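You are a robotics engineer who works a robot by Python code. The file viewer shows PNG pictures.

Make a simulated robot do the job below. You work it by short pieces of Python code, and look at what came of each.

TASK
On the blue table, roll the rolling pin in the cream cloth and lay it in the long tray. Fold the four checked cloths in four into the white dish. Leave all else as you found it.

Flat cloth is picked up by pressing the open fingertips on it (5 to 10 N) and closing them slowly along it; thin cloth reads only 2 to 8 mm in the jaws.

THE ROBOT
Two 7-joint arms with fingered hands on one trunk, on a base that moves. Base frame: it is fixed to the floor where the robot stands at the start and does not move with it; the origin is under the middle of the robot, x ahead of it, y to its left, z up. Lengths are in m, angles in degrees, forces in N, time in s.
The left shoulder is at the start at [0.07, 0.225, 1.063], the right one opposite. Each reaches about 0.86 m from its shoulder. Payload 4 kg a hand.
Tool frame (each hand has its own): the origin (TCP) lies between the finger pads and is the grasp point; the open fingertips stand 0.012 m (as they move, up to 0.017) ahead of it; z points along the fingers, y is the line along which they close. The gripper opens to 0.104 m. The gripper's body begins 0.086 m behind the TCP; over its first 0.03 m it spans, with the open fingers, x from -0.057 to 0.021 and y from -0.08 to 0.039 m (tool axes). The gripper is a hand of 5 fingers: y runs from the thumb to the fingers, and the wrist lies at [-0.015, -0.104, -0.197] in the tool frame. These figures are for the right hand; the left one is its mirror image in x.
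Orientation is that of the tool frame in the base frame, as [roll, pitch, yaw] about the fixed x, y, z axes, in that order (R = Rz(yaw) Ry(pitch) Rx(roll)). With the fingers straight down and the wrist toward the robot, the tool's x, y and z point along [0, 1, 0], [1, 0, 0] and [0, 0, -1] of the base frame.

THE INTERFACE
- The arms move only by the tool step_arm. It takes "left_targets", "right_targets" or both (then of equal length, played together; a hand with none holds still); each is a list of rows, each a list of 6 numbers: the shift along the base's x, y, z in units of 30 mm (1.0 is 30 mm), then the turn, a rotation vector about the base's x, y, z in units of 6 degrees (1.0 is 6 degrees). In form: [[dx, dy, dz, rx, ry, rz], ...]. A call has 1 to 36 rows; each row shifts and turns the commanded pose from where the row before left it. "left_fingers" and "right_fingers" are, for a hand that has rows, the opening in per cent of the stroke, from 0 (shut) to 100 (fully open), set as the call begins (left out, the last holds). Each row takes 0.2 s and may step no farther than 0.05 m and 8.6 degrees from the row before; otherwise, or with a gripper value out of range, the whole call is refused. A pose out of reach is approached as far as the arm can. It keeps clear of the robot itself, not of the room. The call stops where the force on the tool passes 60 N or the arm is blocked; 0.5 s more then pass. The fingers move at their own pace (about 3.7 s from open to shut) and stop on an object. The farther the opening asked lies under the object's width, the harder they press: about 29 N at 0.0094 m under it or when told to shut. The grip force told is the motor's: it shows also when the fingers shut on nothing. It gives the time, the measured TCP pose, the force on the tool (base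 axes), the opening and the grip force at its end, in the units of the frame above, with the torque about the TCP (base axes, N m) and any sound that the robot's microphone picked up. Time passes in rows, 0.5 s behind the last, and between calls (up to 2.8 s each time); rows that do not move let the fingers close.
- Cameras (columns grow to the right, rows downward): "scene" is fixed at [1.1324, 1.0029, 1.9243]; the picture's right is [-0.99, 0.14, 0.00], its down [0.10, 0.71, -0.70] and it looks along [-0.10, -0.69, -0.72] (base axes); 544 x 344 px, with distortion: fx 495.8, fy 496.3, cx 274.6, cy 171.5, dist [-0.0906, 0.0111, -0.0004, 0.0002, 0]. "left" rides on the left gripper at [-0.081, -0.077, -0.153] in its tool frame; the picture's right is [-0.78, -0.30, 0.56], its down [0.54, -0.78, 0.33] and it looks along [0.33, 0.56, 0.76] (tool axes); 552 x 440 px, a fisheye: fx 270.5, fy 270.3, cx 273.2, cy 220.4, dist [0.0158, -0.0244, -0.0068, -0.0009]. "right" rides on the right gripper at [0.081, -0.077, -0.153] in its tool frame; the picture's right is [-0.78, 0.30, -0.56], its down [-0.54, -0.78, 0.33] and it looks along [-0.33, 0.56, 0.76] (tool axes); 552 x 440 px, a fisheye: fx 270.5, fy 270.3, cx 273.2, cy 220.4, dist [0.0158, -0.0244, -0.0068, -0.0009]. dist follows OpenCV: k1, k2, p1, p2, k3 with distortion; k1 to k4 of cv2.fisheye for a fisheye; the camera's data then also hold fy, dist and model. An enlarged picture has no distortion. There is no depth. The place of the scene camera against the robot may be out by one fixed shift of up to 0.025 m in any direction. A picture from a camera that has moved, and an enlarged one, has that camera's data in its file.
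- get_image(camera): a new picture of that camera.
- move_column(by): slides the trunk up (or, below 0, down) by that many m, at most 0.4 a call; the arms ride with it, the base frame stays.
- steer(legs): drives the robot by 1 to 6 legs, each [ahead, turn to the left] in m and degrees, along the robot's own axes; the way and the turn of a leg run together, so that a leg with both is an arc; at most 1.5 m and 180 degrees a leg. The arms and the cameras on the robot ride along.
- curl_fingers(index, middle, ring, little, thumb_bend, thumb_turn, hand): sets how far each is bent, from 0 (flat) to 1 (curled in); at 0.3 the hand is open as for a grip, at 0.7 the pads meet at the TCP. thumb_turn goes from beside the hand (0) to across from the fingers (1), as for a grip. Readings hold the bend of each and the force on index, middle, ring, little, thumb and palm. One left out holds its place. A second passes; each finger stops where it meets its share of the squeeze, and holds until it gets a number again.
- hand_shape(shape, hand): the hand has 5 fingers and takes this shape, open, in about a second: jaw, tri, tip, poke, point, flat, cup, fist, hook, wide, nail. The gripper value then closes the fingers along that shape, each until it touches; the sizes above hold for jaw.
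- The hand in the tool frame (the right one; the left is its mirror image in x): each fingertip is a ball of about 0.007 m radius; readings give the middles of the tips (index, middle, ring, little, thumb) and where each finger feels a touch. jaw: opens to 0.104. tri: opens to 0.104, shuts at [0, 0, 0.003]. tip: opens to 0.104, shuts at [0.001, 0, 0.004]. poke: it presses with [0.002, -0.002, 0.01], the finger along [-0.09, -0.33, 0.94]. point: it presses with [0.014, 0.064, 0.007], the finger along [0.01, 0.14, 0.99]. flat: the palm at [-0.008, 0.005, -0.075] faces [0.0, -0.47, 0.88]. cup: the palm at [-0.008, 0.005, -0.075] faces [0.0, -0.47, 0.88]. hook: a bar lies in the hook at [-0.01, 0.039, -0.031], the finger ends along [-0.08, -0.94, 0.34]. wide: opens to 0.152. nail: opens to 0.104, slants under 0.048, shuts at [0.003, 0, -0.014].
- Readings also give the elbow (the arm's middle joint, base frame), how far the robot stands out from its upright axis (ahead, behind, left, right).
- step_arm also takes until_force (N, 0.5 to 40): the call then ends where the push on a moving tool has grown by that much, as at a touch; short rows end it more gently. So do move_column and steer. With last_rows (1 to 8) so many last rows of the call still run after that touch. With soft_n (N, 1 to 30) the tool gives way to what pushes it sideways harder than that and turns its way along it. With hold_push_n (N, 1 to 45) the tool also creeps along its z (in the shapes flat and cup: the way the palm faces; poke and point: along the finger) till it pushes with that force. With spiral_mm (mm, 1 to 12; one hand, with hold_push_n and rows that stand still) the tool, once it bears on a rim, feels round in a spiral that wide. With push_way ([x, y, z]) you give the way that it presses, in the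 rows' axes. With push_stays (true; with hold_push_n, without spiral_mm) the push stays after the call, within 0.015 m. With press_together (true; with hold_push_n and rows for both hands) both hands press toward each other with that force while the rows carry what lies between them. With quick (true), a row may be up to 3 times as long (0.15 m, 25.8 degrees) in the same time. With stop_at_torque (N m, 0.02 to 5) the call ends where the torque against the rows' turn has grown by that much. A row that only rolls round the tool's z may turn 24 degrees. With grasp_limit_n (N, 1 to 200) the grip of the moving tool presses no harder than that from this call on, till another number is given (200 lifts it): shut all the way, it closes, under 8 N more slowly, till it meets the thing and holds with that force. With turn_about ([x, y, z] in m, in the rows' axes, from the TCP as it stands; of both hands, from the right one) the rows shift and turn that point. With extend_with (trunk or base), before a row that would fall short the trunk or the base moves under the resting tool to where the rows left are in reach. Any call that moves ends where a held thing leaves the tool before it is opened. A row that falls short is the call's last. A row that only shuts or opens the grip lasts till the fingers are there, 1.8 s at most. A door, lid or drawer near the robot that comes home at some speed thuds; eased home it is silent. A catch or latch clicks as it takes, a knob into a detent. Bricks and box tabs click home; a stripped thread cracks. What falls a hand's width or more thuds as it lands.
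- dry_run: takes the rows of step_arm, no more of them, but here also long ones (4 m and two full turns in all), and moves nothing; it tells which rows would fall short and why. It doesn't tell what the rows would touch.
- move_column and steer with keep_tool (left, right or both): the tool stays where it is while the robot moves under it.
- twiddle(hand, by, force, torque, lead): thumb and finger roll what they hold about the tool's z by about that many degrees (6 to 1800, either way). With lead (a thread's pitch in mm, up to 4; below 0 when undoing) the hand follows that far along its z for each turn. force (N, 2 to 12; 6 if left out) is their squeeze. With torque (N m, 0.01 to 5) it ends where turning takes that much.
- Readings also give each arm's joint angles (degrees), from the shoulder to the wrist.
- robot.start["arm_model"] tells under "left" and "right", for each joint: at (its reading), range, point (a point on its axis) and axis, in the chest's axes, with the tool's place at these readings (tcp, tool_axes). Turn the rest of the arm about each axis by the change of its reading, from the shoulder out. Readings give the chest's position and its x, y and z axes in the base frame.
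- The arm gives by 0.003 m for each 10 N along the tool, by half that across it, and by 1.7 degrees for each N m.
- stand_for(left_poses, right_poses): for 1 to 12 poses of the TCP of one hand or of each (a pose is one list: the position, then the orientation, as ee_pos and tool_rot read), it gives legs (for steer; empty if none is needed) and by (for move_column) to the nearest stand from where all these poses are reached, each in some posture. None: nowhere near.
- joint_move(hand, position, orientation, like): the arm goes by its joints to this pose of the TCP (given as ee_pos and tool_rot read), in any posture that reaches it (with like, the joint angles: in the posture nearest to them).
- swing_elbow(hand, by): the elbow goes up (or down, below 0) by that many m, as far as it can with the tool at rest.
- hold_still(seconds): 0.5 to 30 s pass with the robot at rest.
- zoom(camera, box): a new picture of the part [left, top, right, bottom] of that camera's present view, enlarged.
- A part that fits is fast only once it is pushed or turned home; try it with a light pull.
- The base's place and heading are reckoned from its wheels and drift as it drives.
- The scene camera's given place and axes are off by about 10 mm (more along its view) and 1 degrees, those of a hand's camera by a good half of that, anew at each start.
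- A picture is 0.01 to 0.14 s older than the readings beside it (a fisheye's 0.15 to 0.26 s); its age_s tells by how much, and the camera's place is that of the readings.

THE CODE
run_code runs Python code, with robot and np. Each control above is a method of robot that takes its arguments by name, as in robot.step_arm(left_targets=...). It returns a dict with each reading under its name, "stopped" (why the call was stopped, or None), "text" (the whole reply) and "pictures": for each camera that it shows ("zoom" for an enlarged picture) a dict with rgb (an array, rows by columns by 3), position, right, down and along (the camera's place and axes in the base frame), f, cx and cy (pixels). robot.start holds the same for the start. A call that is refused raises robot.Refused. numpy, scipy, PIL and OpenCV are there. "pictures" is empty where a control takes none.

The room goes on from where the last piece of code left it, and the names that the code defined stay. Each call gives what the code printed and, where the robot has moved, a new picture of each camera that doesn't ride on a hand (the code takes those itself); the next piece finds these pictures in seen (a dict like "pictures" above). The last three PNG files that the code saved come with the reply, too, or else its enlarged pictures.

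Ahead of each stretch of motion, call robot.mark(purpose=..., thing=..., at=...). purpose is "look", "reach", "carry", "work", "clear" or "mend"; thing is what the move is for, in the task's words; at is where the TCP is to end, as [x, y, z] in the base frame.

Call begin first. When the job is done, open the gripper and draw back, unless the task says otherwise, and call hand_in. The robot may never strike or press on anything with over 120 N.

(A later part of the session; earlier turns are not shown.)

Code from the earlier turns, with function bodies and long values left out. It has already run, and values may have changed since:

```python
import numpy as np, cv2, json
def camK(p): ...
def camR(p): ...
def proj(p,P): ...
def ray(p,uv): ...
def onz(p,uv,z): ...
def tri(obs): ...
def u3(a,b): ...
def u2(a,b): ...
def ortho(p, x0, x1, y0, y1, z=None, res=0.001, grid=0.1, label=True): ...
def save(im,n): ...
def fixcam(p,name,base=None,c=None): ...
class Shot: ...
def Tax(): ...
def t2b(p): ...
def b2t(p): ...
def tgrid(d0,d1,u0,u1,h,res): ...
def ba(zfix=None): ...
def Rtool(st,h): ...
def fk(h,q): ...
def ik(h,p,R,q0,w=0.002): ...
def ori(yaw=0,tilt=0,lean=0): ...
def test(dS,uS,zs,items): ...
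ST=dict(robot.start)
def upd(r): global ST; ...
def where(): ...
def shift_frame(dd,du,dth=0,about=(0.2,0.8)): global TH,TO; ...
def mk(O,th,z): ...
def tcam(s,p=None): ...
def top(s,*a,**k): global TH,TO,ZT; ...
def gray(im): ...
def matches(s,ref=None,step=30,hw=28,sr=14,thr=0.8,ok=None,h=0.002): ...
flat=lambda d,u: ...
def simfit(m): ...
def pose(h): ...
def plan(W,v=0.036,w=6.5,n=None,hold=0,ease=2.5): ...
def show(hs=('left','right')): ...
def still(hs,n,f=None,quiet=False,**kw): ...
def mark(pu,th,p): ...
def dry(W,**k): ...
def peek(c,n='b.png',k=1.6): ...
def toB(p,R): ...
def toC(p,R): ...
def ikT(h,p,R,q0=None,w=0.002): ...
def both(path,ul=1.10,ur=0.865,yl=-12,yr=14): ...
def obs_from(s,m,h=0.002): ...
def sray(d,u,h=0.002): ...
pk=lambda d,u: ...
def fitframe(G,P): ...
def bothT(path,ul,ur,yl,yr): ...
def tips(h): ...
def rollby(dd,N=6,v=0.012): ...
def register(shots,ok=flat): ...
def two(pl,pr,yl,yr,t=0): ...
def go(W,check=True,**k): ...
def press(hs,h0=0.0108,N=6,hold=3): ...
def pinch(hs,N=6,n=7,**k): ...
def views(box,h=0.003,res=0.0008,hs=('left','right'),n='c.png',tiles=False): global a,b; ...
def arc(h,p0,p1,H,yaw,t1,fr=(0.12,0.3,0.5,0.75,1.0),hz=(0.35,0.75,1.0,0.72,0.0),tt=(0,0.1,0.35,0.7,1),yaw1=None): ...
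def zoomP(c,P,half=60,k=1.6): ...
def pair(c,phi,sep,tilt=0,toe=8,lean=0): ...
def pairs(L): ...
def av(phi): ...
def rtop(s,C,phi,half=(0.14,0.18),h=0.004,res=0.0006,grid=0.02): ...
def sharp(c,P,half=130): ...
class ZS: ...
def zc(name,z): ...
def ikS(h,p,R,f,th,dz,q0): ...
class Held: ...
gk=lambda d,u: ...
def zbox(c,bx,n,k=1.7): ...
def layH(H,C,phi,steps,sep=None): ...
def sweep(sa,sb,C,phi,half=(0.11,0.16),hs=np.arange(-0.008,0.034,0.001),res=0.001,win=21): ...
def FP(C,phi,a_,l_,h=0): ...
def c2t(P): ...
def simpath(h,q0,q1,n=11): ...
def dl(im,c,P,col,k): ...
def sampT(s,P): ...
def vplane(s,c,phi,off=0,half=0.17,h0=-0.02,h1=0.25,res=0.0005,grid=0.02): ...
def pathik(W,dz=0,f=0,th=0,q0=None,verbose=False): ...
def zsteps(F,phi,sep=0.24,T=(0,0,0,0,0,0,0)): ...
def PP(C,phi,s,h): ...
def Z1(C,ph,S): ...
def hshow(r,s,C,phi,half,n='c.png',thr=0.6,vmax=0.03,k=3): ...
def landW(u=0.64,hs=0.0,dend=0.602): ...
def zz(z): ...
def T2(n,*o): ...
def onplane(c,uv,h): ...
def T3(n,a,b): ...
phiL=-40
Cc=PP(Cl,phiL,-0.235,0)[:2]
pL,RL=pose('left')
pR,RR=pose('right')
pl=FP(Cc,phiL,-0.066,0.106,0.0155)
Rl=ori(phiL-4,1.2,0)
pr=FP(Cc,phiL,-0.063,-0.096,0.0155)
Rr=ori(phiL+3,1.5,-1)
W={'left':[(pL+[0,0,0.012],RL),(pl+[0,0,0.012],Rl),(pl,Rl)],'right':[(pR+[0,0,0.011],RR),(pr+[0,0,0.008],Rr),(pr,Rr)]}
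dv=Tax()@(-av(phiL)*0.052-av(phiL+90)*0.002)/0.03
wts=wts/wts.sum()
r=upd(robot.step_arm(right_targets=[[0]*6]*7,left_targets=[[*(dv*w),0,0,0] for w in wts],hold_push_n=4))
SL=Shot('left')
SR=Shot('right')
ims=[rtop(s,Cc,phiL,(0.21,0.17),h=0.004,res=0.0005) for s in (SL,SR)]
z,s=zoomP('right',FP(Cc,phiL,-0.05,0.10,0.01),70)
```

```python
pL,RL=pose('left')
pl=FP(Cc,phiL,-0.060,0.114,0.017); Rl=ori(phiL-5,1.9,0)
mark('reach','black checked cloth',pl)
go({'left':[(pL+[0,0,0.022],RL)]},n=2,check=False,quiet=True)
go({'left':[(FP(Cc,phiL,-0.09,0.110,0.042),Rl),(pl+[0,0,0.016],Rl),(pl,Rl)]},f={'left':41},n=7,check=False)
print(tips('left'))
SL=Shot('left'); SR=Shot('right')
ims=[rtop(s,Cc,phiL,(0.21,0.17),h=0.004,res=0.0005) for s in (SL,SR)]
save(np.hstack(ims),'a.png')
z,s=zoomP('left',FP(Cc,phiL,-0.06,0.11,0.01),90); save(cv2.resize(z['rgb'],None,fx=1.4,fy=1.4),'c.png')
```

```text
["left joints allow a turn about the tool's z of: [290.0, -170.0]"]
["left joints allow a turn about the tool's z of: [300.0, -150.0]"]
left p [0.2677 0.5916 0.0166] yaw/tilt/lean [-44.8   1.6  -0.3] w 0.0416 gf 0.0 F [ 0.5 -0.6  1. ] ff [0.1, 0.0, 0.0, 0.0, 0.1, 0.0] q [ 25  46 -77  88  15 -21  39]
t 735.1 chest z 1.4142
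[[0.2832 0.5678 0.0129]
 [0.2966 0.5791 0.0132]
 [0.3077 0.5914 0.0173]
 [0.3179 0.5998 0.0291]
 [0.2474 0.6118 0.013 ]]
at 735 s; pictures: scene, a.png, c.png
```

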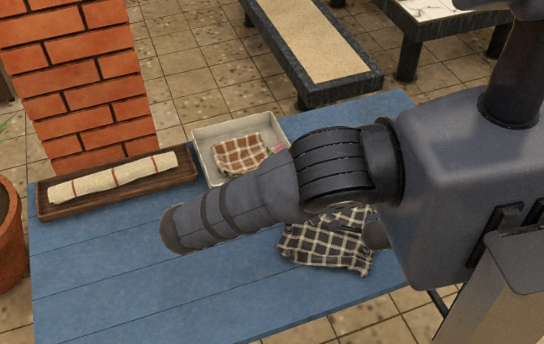

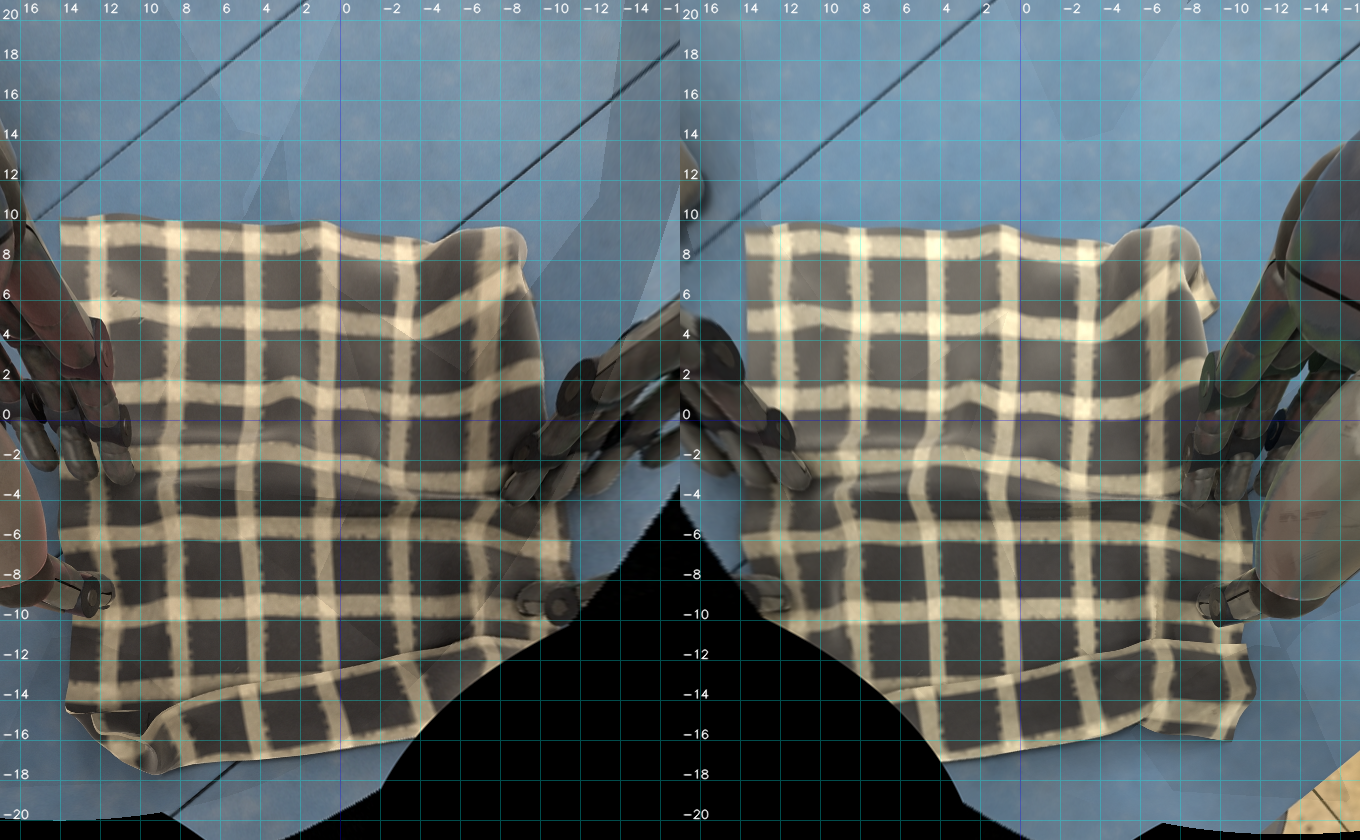

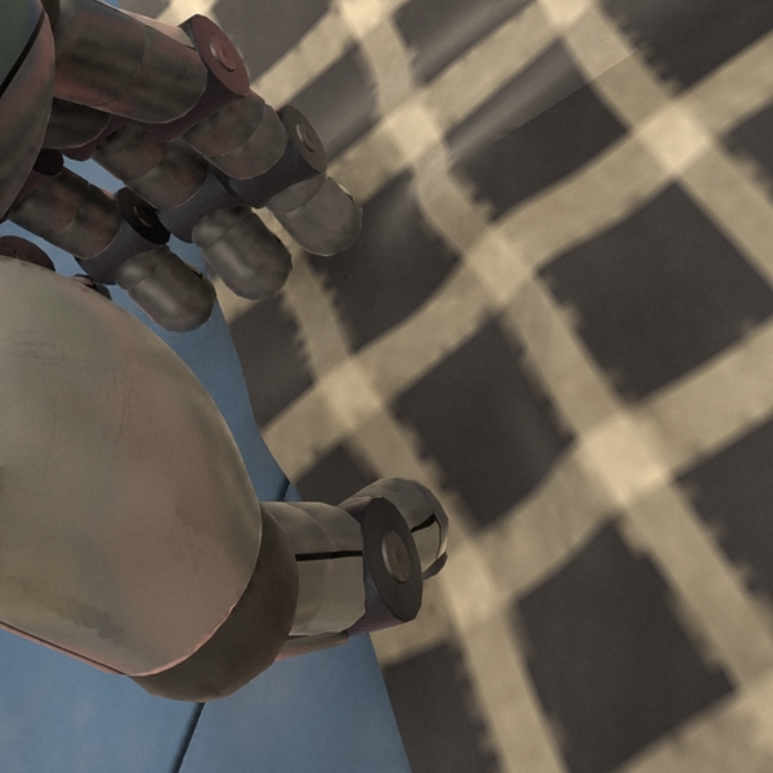

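```python
pL,RL=pose('left'); pR,RR=pose('right')
mark('work','black checked cloth',(pL[0],pL[1],0.0105))
W={'left':[((pL[0],pL[1],0.0105),ori(phiL-5,2.1,0))],'right':[((pR[0],pR[1],0.0100),ori(phiL+3,1.7,-0.8))]}
go(W,n=2,hold=3,hold_push_n=7,check=False)
print(tips('left')[[0,1,4]]); print(tips('right')[[0,1,4]])
pinch(['left','right'],7,9)
z,s=zoomP('left',pose('left')[0],70); save(cv2.resize(z['rgb'],None,fx=1.4,fy=1.4),'a.png')
z,s=zoomP('right',pose('right')[0],70); save(cv2.resize(z['rgb'],None,fx=1.4,fy=1.4),'b.png')
```

```text
["left joints allow a turn about the tool's z of: [300.0, -140.0]", "right joints allow a turn about the tool's z of: [40.0, -230.0]"]
left p [0.2676 0.5916 0.0121] yaw/tilt/lean [-45.    2.    0.1] w 0.0431 gf 0.0 F [0.2 0.2 8. ] ff [0.1, 0.0, 0.1, 0.0, 0.1, 0.0] q [ 24  45 -76  87  14 -20  39]
right p [0.1293 0.4341 0.0106] yaw/tilt/lean [-37.    1.8  -0.7] w 0.0393 gf 0.1 F [-0.2 -0.9  6.9] ff [0.1, 0.0, 0.1, 0.1, 0.0, 0.0] q [ 14   7 -83  82 -21 -91 111]
t 736.6 chest z 1.4142
[[0.283  0.5678 0.0086]
 [0.2965 0.579  0.0089]
 [0.2469 0.6123 0.0081]]
[[0.1534 0.4227 0.0079]
 [0.1429 0.4101 0.0078]
 [0.1079 0.4504 0.0077]]
["left joints allow a turn about the tool's z of: [300.0, -140.0]", "right joints allow a turn about the tool's z of: [40.0, -230.0]"]
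left p [0.2684 0.5917 0.0123] yaw/tilt/lean [-45.    2.3   0.3] w 0.0 gf 28.5 F [ 0.8 -0.   5.7] ff [0.1, 0.0, 0.1, 0.0, 0.0, 0.0] q [ 24  45 -75  87  13 -20  39]
right p [0.1295 0.4343 0.0121] yaw/tilt/lean [-37.    2.2  -0.7] w 0.0 gf 28.8 F [-0.9 -1.9  6.5] ff [0.1, 0.0, 0.0, 0.0, 0.0, 0.0] q [ 14   7 -83  82 -22 -91 111]
t 740.5 chest z 1.4142
left [[-0.0056, -0.0018, 0.0017], [0.0109, 0.0002, 0.0037], [0.0277, -0.0002, -0.0001], [0.0023, 0.0007, 0.0001]]
right [[0.007, 0.0006, 0.0039], [-0.0079, 0.0031, 0.004], [-0.0278, -0.001, -0.0009], [0.0003, -0.0051, 0.0022]]
at 741 s; pictures: scene, a.png, b.png
```

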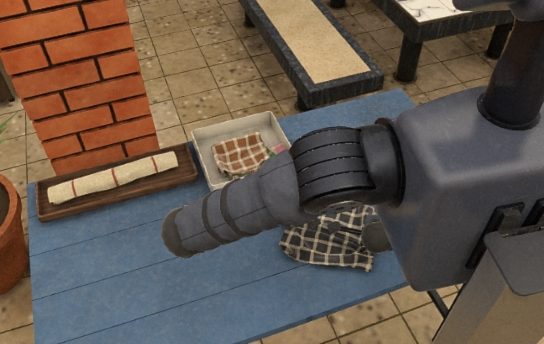

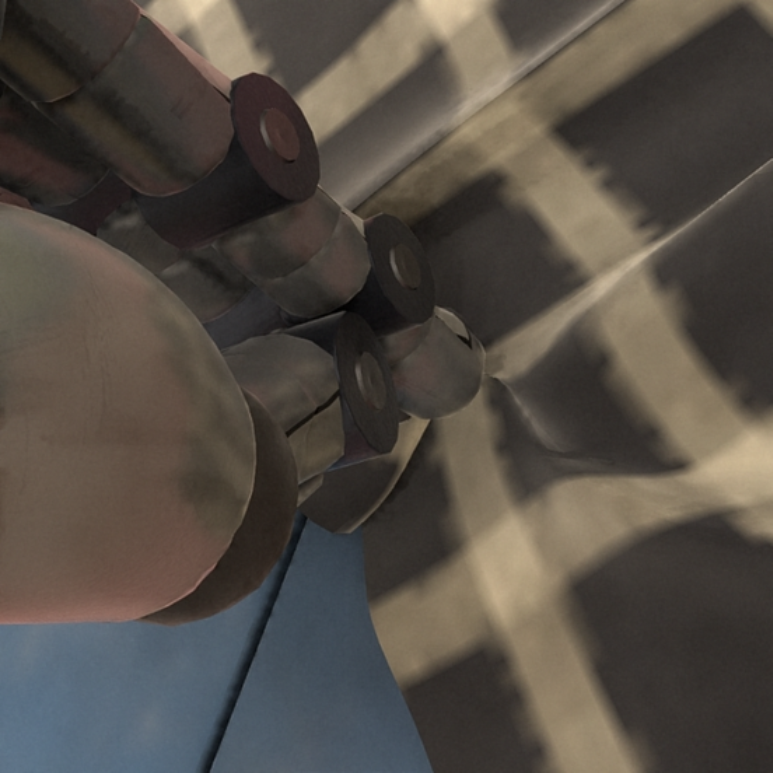

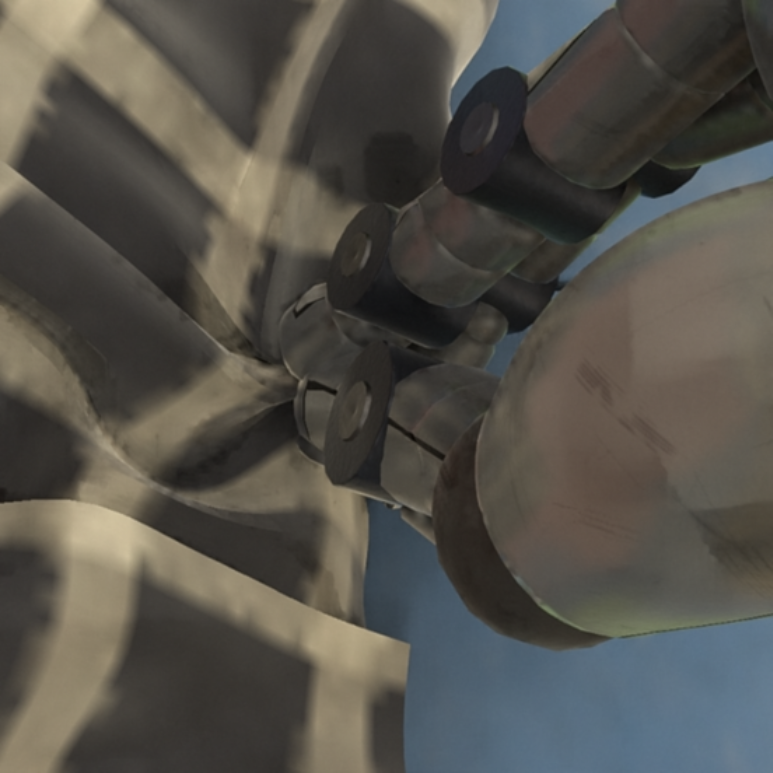

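```python
pL,RL=pose('left')
mark('carry','black checked cloth',pL+[0,0,0.02])
go({'left':[(pL+[0,0,0.022],RL)]},n=3,check=False)
print(np.array(ST['left_fingertips'])[[0,1,2,4]].round(4).tolist())
SL=Shot('left'); SR=Shot('right')
ims=[rtop(s,Cc,phiL,(0.21,0.17),h=0.004,res=0.0005) for s in (SL,SR)]
save(np.hstack(ims),'a.png')
z,s=zoomP('left',FP(Cc,phiL,-0.06,0.11,0.01),80); save(cv2.resize(z['rgb'],None,fx=1.4,fy=1.4),'b.png')
z,s=zoomP('right',FP(Cc,phiL,-0.06,0.10,0.015),50); save(cv2.resize(z['rgb'],None,fx=1.4,fy=1.4),'c.png')
```

```text
["left joints allow a turn about the tool's z of: [300.0, -150.0]"]
left p [0.2673 0.5916 0.0328] yaw/tilt/lean [-45.1   2.2   0.1] w 0.0 gf 14.3 F [ 0.6 -0.7  0.5] ff [0.0, 0.0, 0.0, 0.1, 0.1, 0.0] q [ 25  47 -76  92  15 -23  39]
t 742.1 chest z 1.4142
[[-0.0064, 0.0004, 0.0031], [0.0108, 0.0018, 0.0038], [0.0283, 0.0014, 0.0005], [0.0013, 0.0009, 0.0008]]
at 742 s; pictures: scene, a.png, b.png, c.png
```

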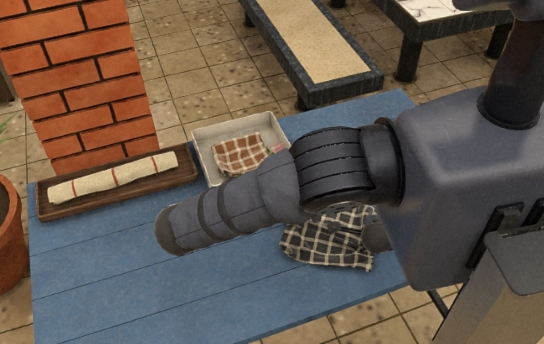

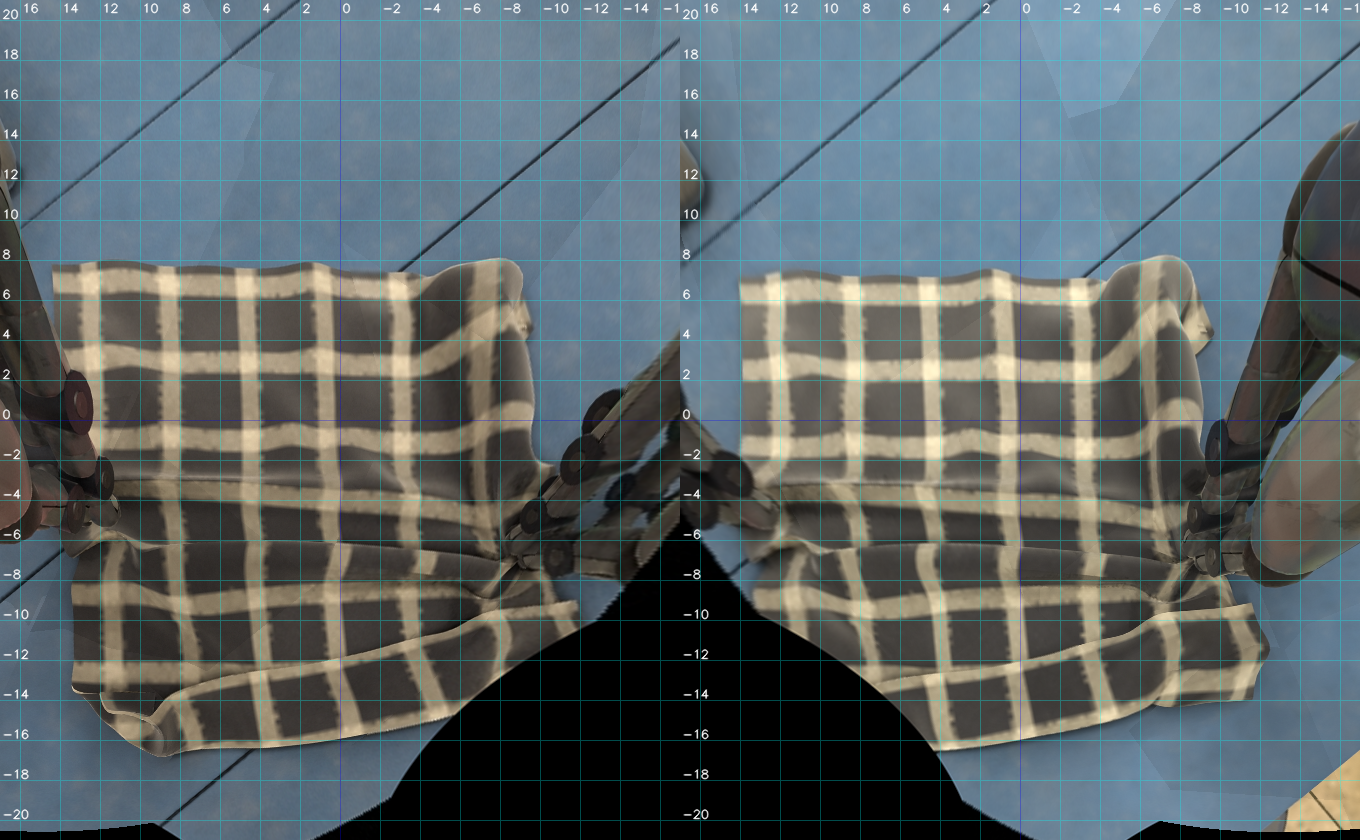

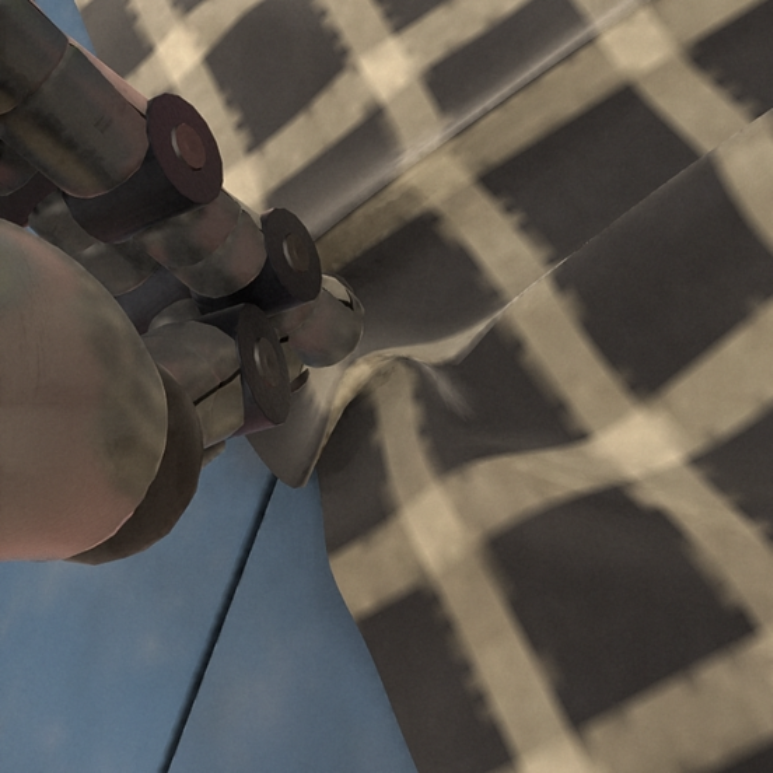

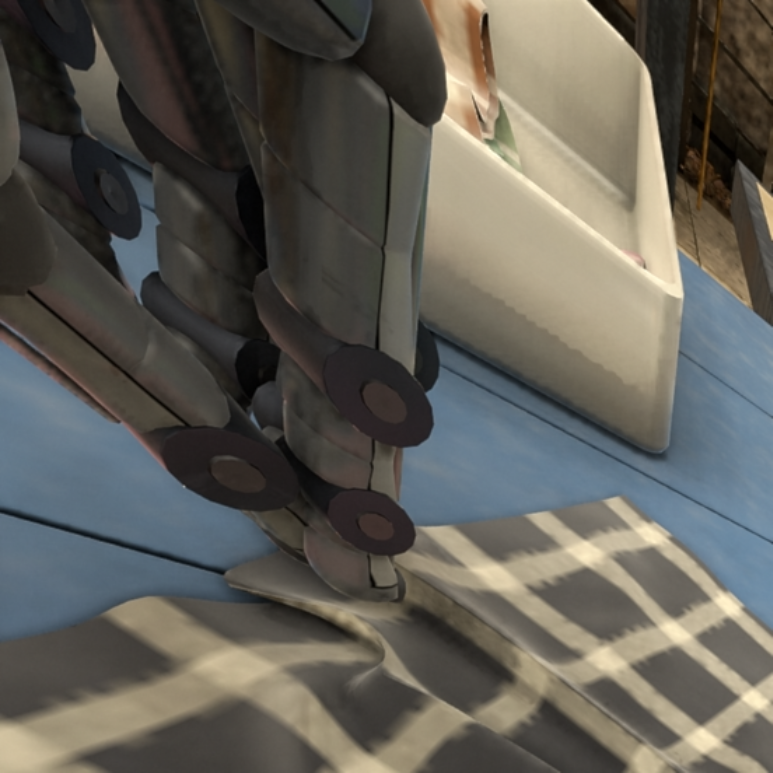

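```python
pl=FP(Cc,phiL,-0.062,0.114,0.016); Rl=ori(phiL-3,3.4,0)
mark('mend','black checked cloth',pl)
go({'left':[(pl+[0,0,0.02],Rl),(pl+[0,0,0.016],Rl),(pl,Rl)]},f={'left':35},n=8,check=False,quiet=True)
press(['left'],0.0105,7)
print(tips('left')[[0,1,4]])
z,s=zoomP('left',FP(Cc,phiL,-0.06,0.11,0.01),80); save(cv2.resize(z['rgb'],None,fx=1.4,fy=1.4),'b.png')
```

```text
["left joints allow a turn about the tool's z of: [300.0, -140.0]"]
["left joints allow a turn about the tool's z of: [300.0, -130.0]"]
left p [0.2663 0.5932 0.0131] yaw/tilt/lean [-43.3   3.    0.2] w 0.0353 gf 0.1 F [ 0.2 -0.   5.2] ff [0.0, 0.1, 0.1, 0.0, 0.1, 0.0] q [ 21  45 -72  88  10 -21  41]
t 745.4 chest z 1.4141
[[0.2806 0.571  0.0102]
 [0.292  0.5839 0.0102]
 [0.2484 0.6116 0.0089]]
at 745 s; pictures: scene, b.png
```

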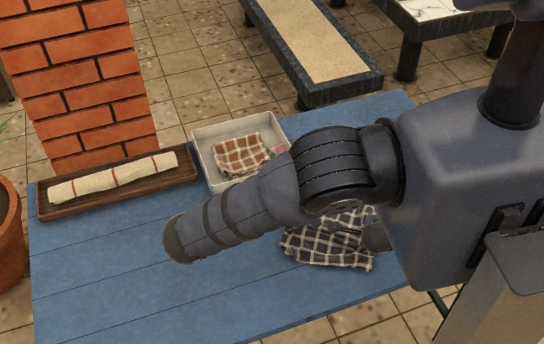

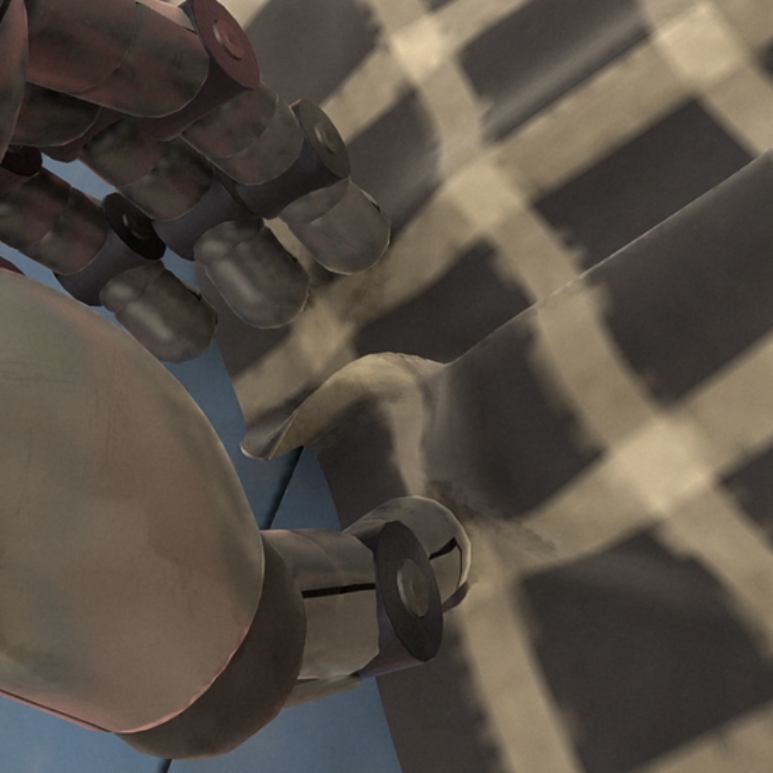

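```python
mark('work','black checked cloth',pose('left')[0])
pinch(['left'],7,8)
z,s=zoomP('left',pose('left')[0],70); save(cv2.resize(z['rgb'],None,fx=1.4,fy=1.4),'a.png')
```

```text
["left joints allow a turn about the tool's z of: [300.0, -130.0]"]
left p [0.2659 0.5924 0.0126] yaw/tilt/lean [-43.3   3.2   0.1] w 0.0 gf 28.5 F [-1.4 -0.3  7. ] ff [0.0, 0.0, 0.0, 0.0, 0.0, 0.1] q [ 21  45 -72  87  10 -21  41]
t 748.6 chest z 1.4142
left [[-0.0078, 0.0018, 0.004], [0.0115, 0.0008, 0.0043], [0.028, -0.0002, 0.0002], [0.0007, -0.0105, 0.0042]]
at 749 s; pictures: scene, a.png
```

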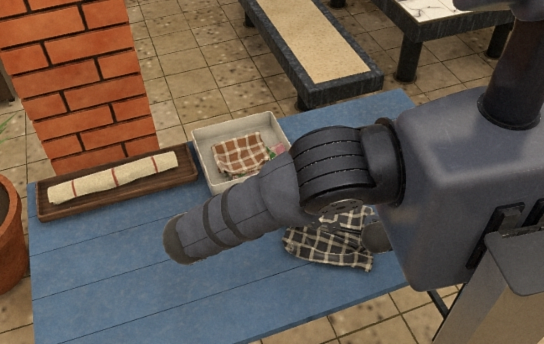

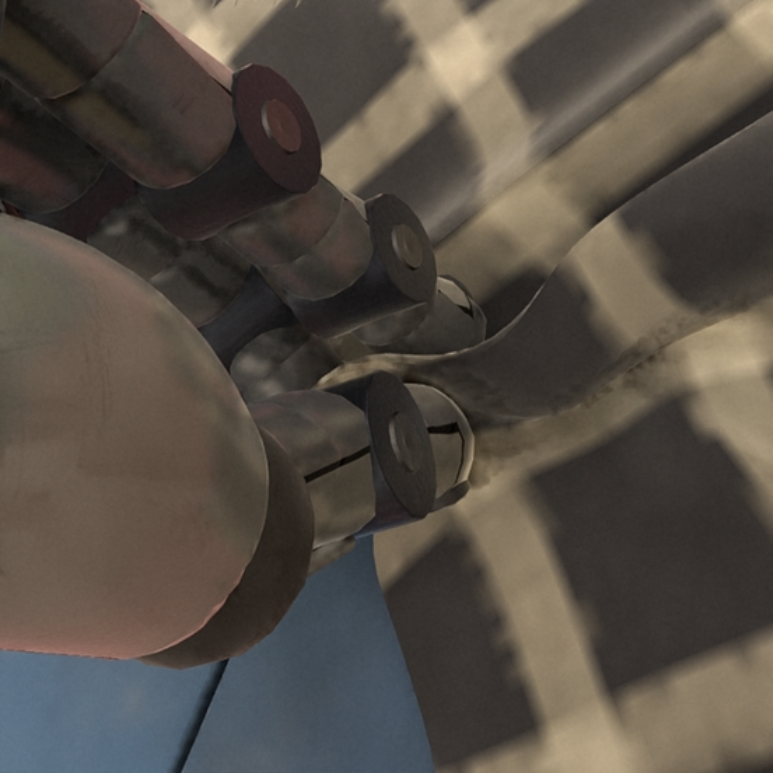

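```python
H=Held(); print(H.c,H.phi,H.sep)
C1=(0.335,0.395)
c0=H.c.copy()
W=H.at([((c0[0],c0[1],0.05),H.phi,0,H.sep),((c0[0]+0.01,c0[1]-0.008,0.12),phiL,1,H.sep+0.001),((0.25,0.468,0.19),phiL,2,H.sep+0.002),((C1[0],C1[1],0.215),phiL,3,H.sep+0.002)])
mark('work','black checked cloth',W['left'][-1][0])
go(W,v=0.026)
for h in ('left','right'): print(np.array(ST[h+'_fingertips'])[[0,1,2,4]].round(4).tolist())
peek('left','a.png'); peek('right','b.png'); peek('scene','c.png',2.2)
```

```text
[0.1977 0.5134 0.0123] -40.827361096966754 0.20876110748891905
["left joints allow a turn about the tool's z of: [160.0, -130.0]", "right joints allow a turn about the tool's z of: [20.0, -270.0]"]
left p [0.4039 0.4769 0.2126] yaw/tilt/lean [-42.    6.4   0.3] w 0.0 gf 29.1 F [-0.5  0.5  0.5] ff [0.1, 0.0, 0.0, 0.1, 0.0, 0.0] q [ 49  37 -71  94  37 -45  30]
right p [0.2686 0.3138 0.2109] yaw/tilt/lean [-36.3   4.8  -0.8] w 0.0 gf 29.4 F [-1.  -0.4 -1.7] ff [0.1, 0.0, 0.1, 0.2, 0.0, 0.0] q [  31   22  -65  110   -5 -104   86]
t 752.0 chest z 1.4145
[[-0.0078, 0.0018, 0.004], [0.0128, 0.0009, 0.0043], [0.028, -0.0002, 0.0002], [0.0007, -0.0105, 0.0042]]
[[0.007, 0.0006, 0.0039], [-0.0077, 0.0044, 0.005], [-0.0278, -0.001, -0.0009], [0.0003, -0.0051, 0.0022]]
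at 753 s; pictures: scene, a.png, b.png, c.png
```

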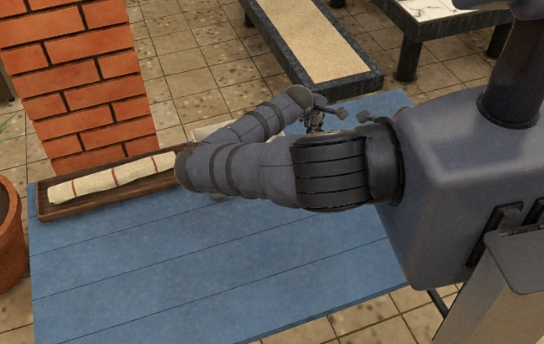

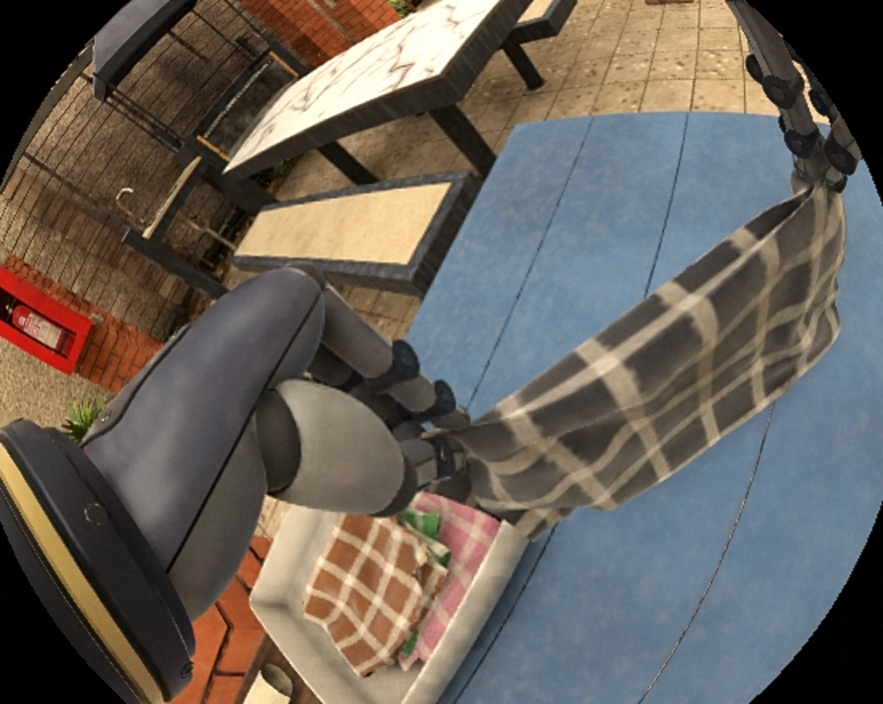

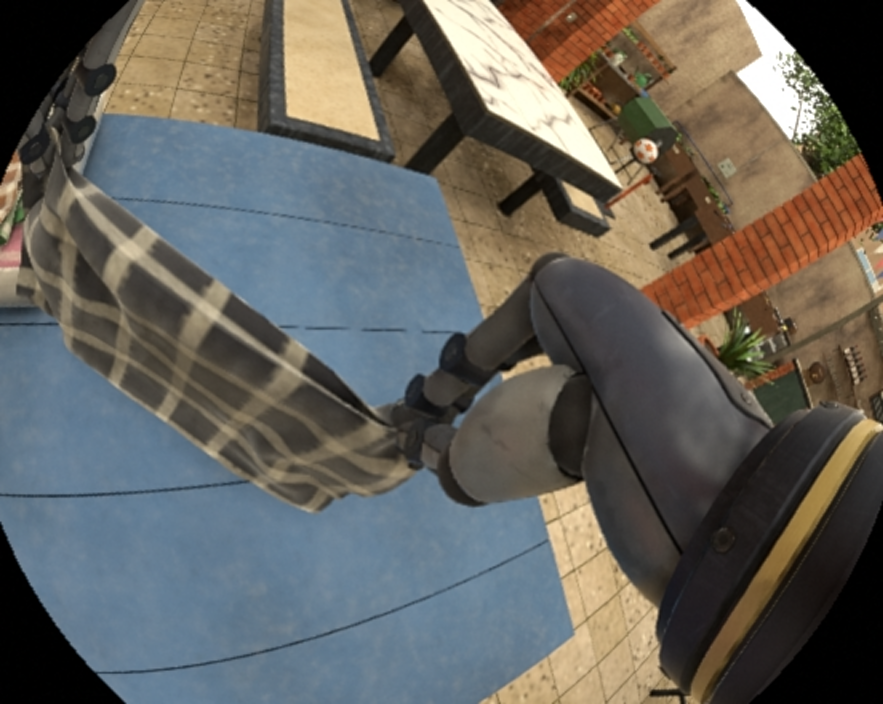

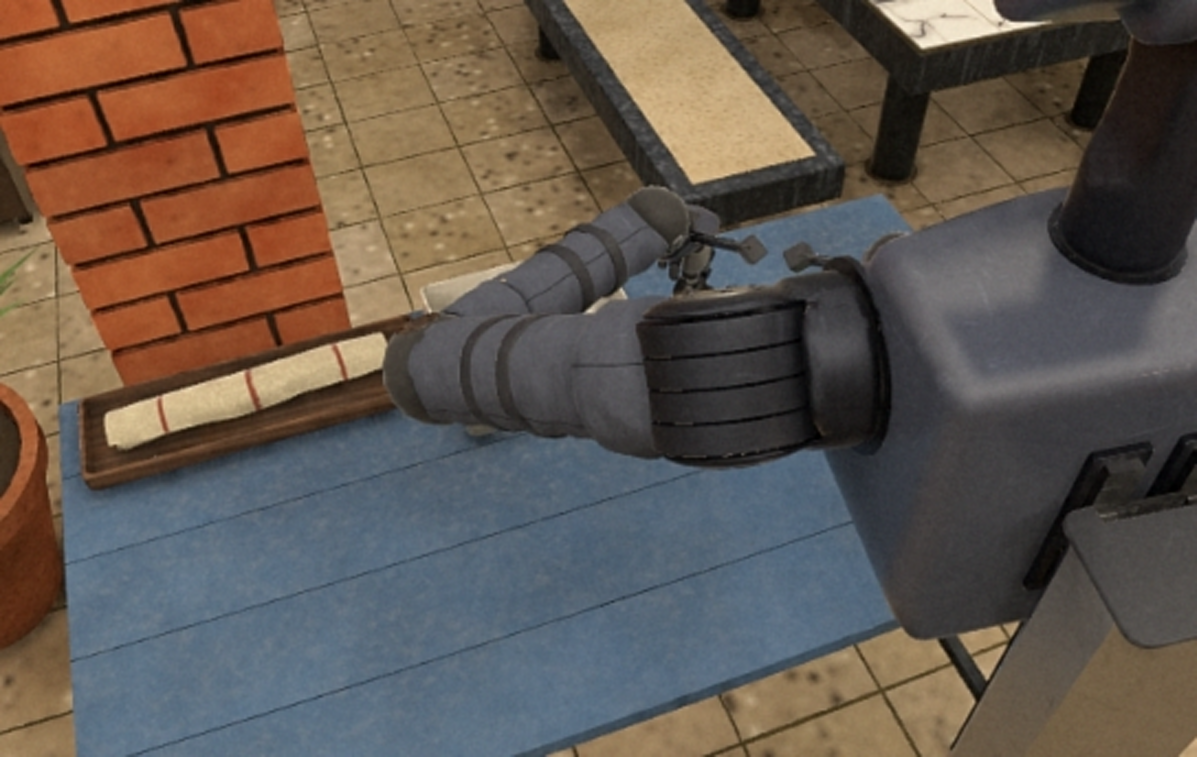

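```python
H=Held()
SL=Shot('left'); SR=Shot('right')
ims=[vplane(s,H.c,H.phi,0,0.16,0.0,0.24,0.0005) for s in (SL,SR)]
save(np.hstack(ims),'a.png')
z,s=zoomP('left',FP(C1,phiL,0,0.02,0.10),110); save(cv2.resize(z['rgb'],None,fx=1.6,fy=1.6),'b.png')
z,s=zoomP('right',FP(C1,phiL,0,-0.03,0.10),110); save(cv2.resize(z['rgb'],None,fx=1.6,fy=1.6),'c.png')
```

```text
at 753 s; pictures: a.png, b.png, c.png
```

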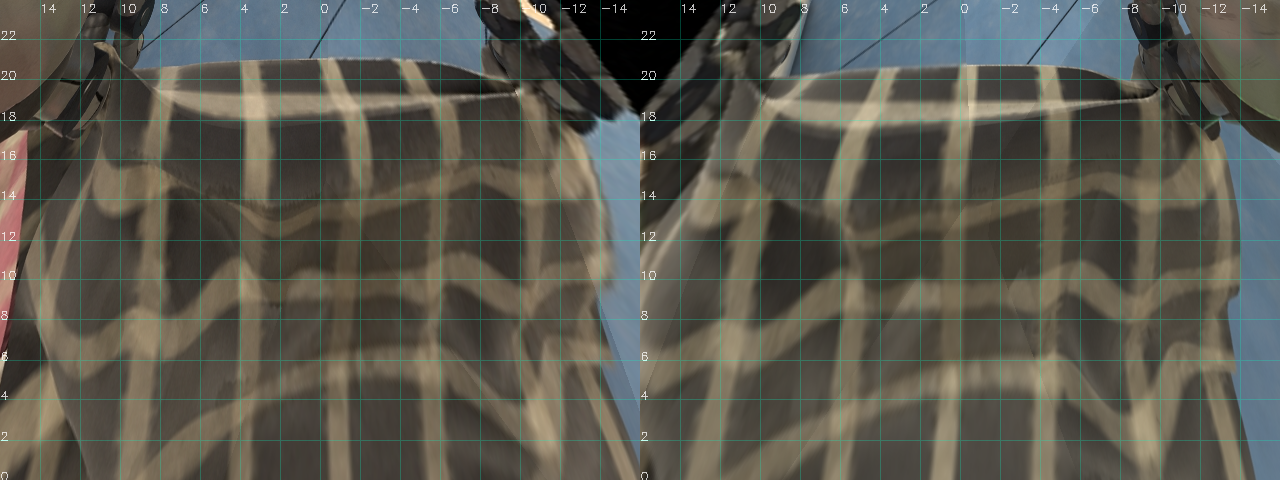

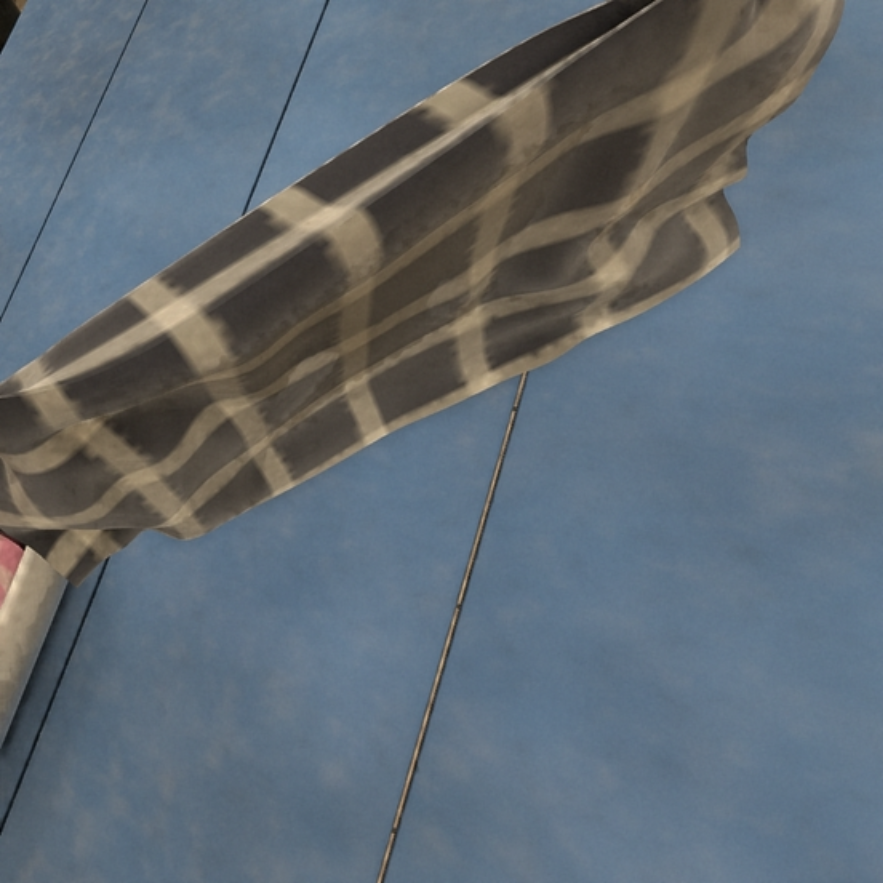

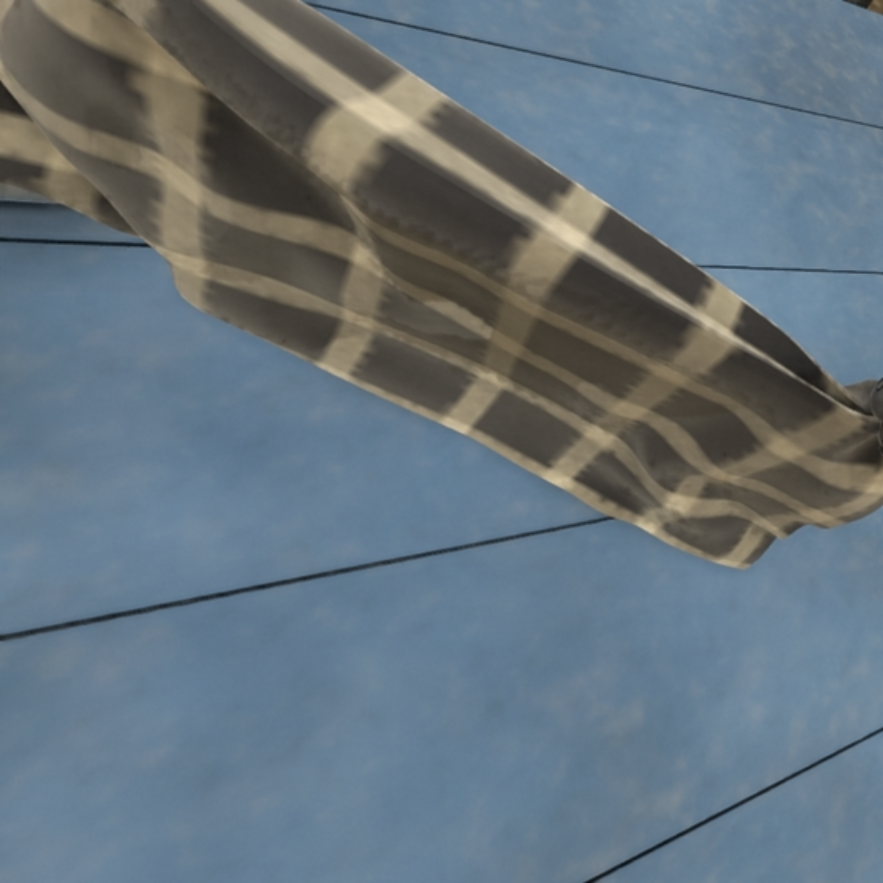

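```python
zl,_=zoomP('left',FP(C1,phiL,0,0.02,0.10),110); zr,_=zoomP('right',FP(C1,phiL,0,-0.03,0.10),110)
cl=zc('left',zl); cr=zc('right',zr)
def rel(P,C=C1,phi=phiL):
    v=np.array(P[:2])-np.array(C[:2]); return np.round([v@av(phi)[:2],v@av(phi+90)[:2],P[2]],3)
A=[(190,530),(282,490),(375,437),(478,385),(597,328),(722,255)]
B=[(190,295),(340,368),(462,425),(562,478),(652,525),(740,565)]
for a_,b_ in zip(A,B):
    o=tri([(cl,np.array(a_)/1.6),(cr,np.array(b_)/1.6)]); 
    P=o[0] if isinstance(o,tuple) else o
    print(rel(P), o[1] if isinstance(o,tuple) else '')
print('row above')
A=[(160,495),(262,448),(355,388),(468,318),(605,272)]
B=[(185,268),(358,322),(487,378),(595,438),(680,500)]
for a_,b_ in zip(A,B):
    o=tri([(cl,np.array(a_)/1.6),(cr,np.array(b_)/1.6)]); 
    P=o[0] if isinstance(o,tuple) else o
    print(rel(P), o[1] if isinstance(o,tuple) else '')
```

```text
[-0.031  0.079  0.084] [0.0013, 0.0013]
[-0.027  0.041  0.064] [0.0002, 0.0002]
[-0.022  0.     0.057] [0.0001, 0.0001]
[-0.021 -0.04   0.053] [0.0001, 0.0001]
[-0.02  -0.081  0.053] [0.0003, 0.0003]
[-0.016 -0.126  0.047] [0.0001, 0.0001]
row above
[-0.027  0.077  0.109] [0.0063, 0.0063]
[-0.021  0.037  0.105] [0.0006, 0.0006]
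[-0.016 -0.     0.102] [0.0003, 0.0003]
[-0.016 -0.04   0.107] [0.0017, 0.0017]
[-0.018 -0.078  0.099] [0.0005, 0.0005]
at 753 s; pictures: 3168_zoom.png, 3170_zoom.png
```

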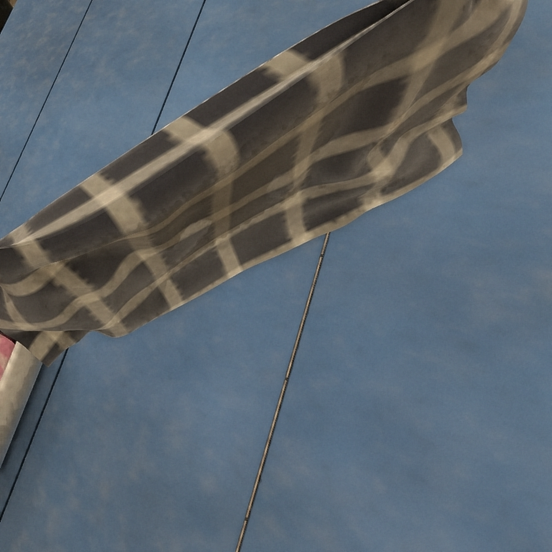

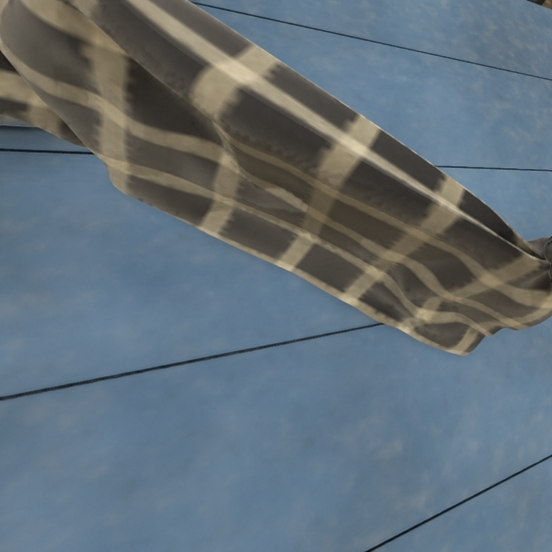

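```python
lay=[(0,.188),(-.045,.16),(-.10,.138),(-.155,.10),(-.205,.055),(-.243,.022)]
W=H.at([(PP(C1,phiL,s,h),phiL,-2*min(1,-s/0.2),H.sep) for s,h in lay])
mark('work','black checked cloth',W['left'][-1][0])
go(W,v=0.024)
SL=Shot('left'); SR=Shot('right')
C2=PP(C1,phiL,-0.17,0)[:2]
ims=[rtop(s,C2,phiL,(0.14,0.17),h=0.006,res=0.0005) for s in (SL,SR)]
save(np.hstack(ims),'a.png')
peek('left','b.png'); peek('right','c.png')
```

```text
["left joints allow a turn about the tool's z of: [290.0, -130.0]", "right joints allow a turn about the tool's z of: [30.0, -140.0]"]
left p [0.216  0.6318 0.0217] yaw/tilt/lean [-42.4   4.6  -0.1] w 0.0 gf 29.0 F [ 0.3 -1.4  1.7] ff [0.0, 0.1, 0.0, 0.0, 0.0, 0.0] q [  7  51 -61  96   0 -19  45]
right p [0.0793 0.4698 0.0218] yaw/tilt/lean [-36.6   2.9  -0.8] w 0.0 gf 29.0 F [0.5 0.1 0. ] ff [0.0, 0.0, 0.0, 0.0, 0.0, 0.0] q [  8   4 -86  83 -28 -96 112]
t 757.1 chest z 1.4139
at 757 s; pictures: scene, a.png, b.png, c.png
```

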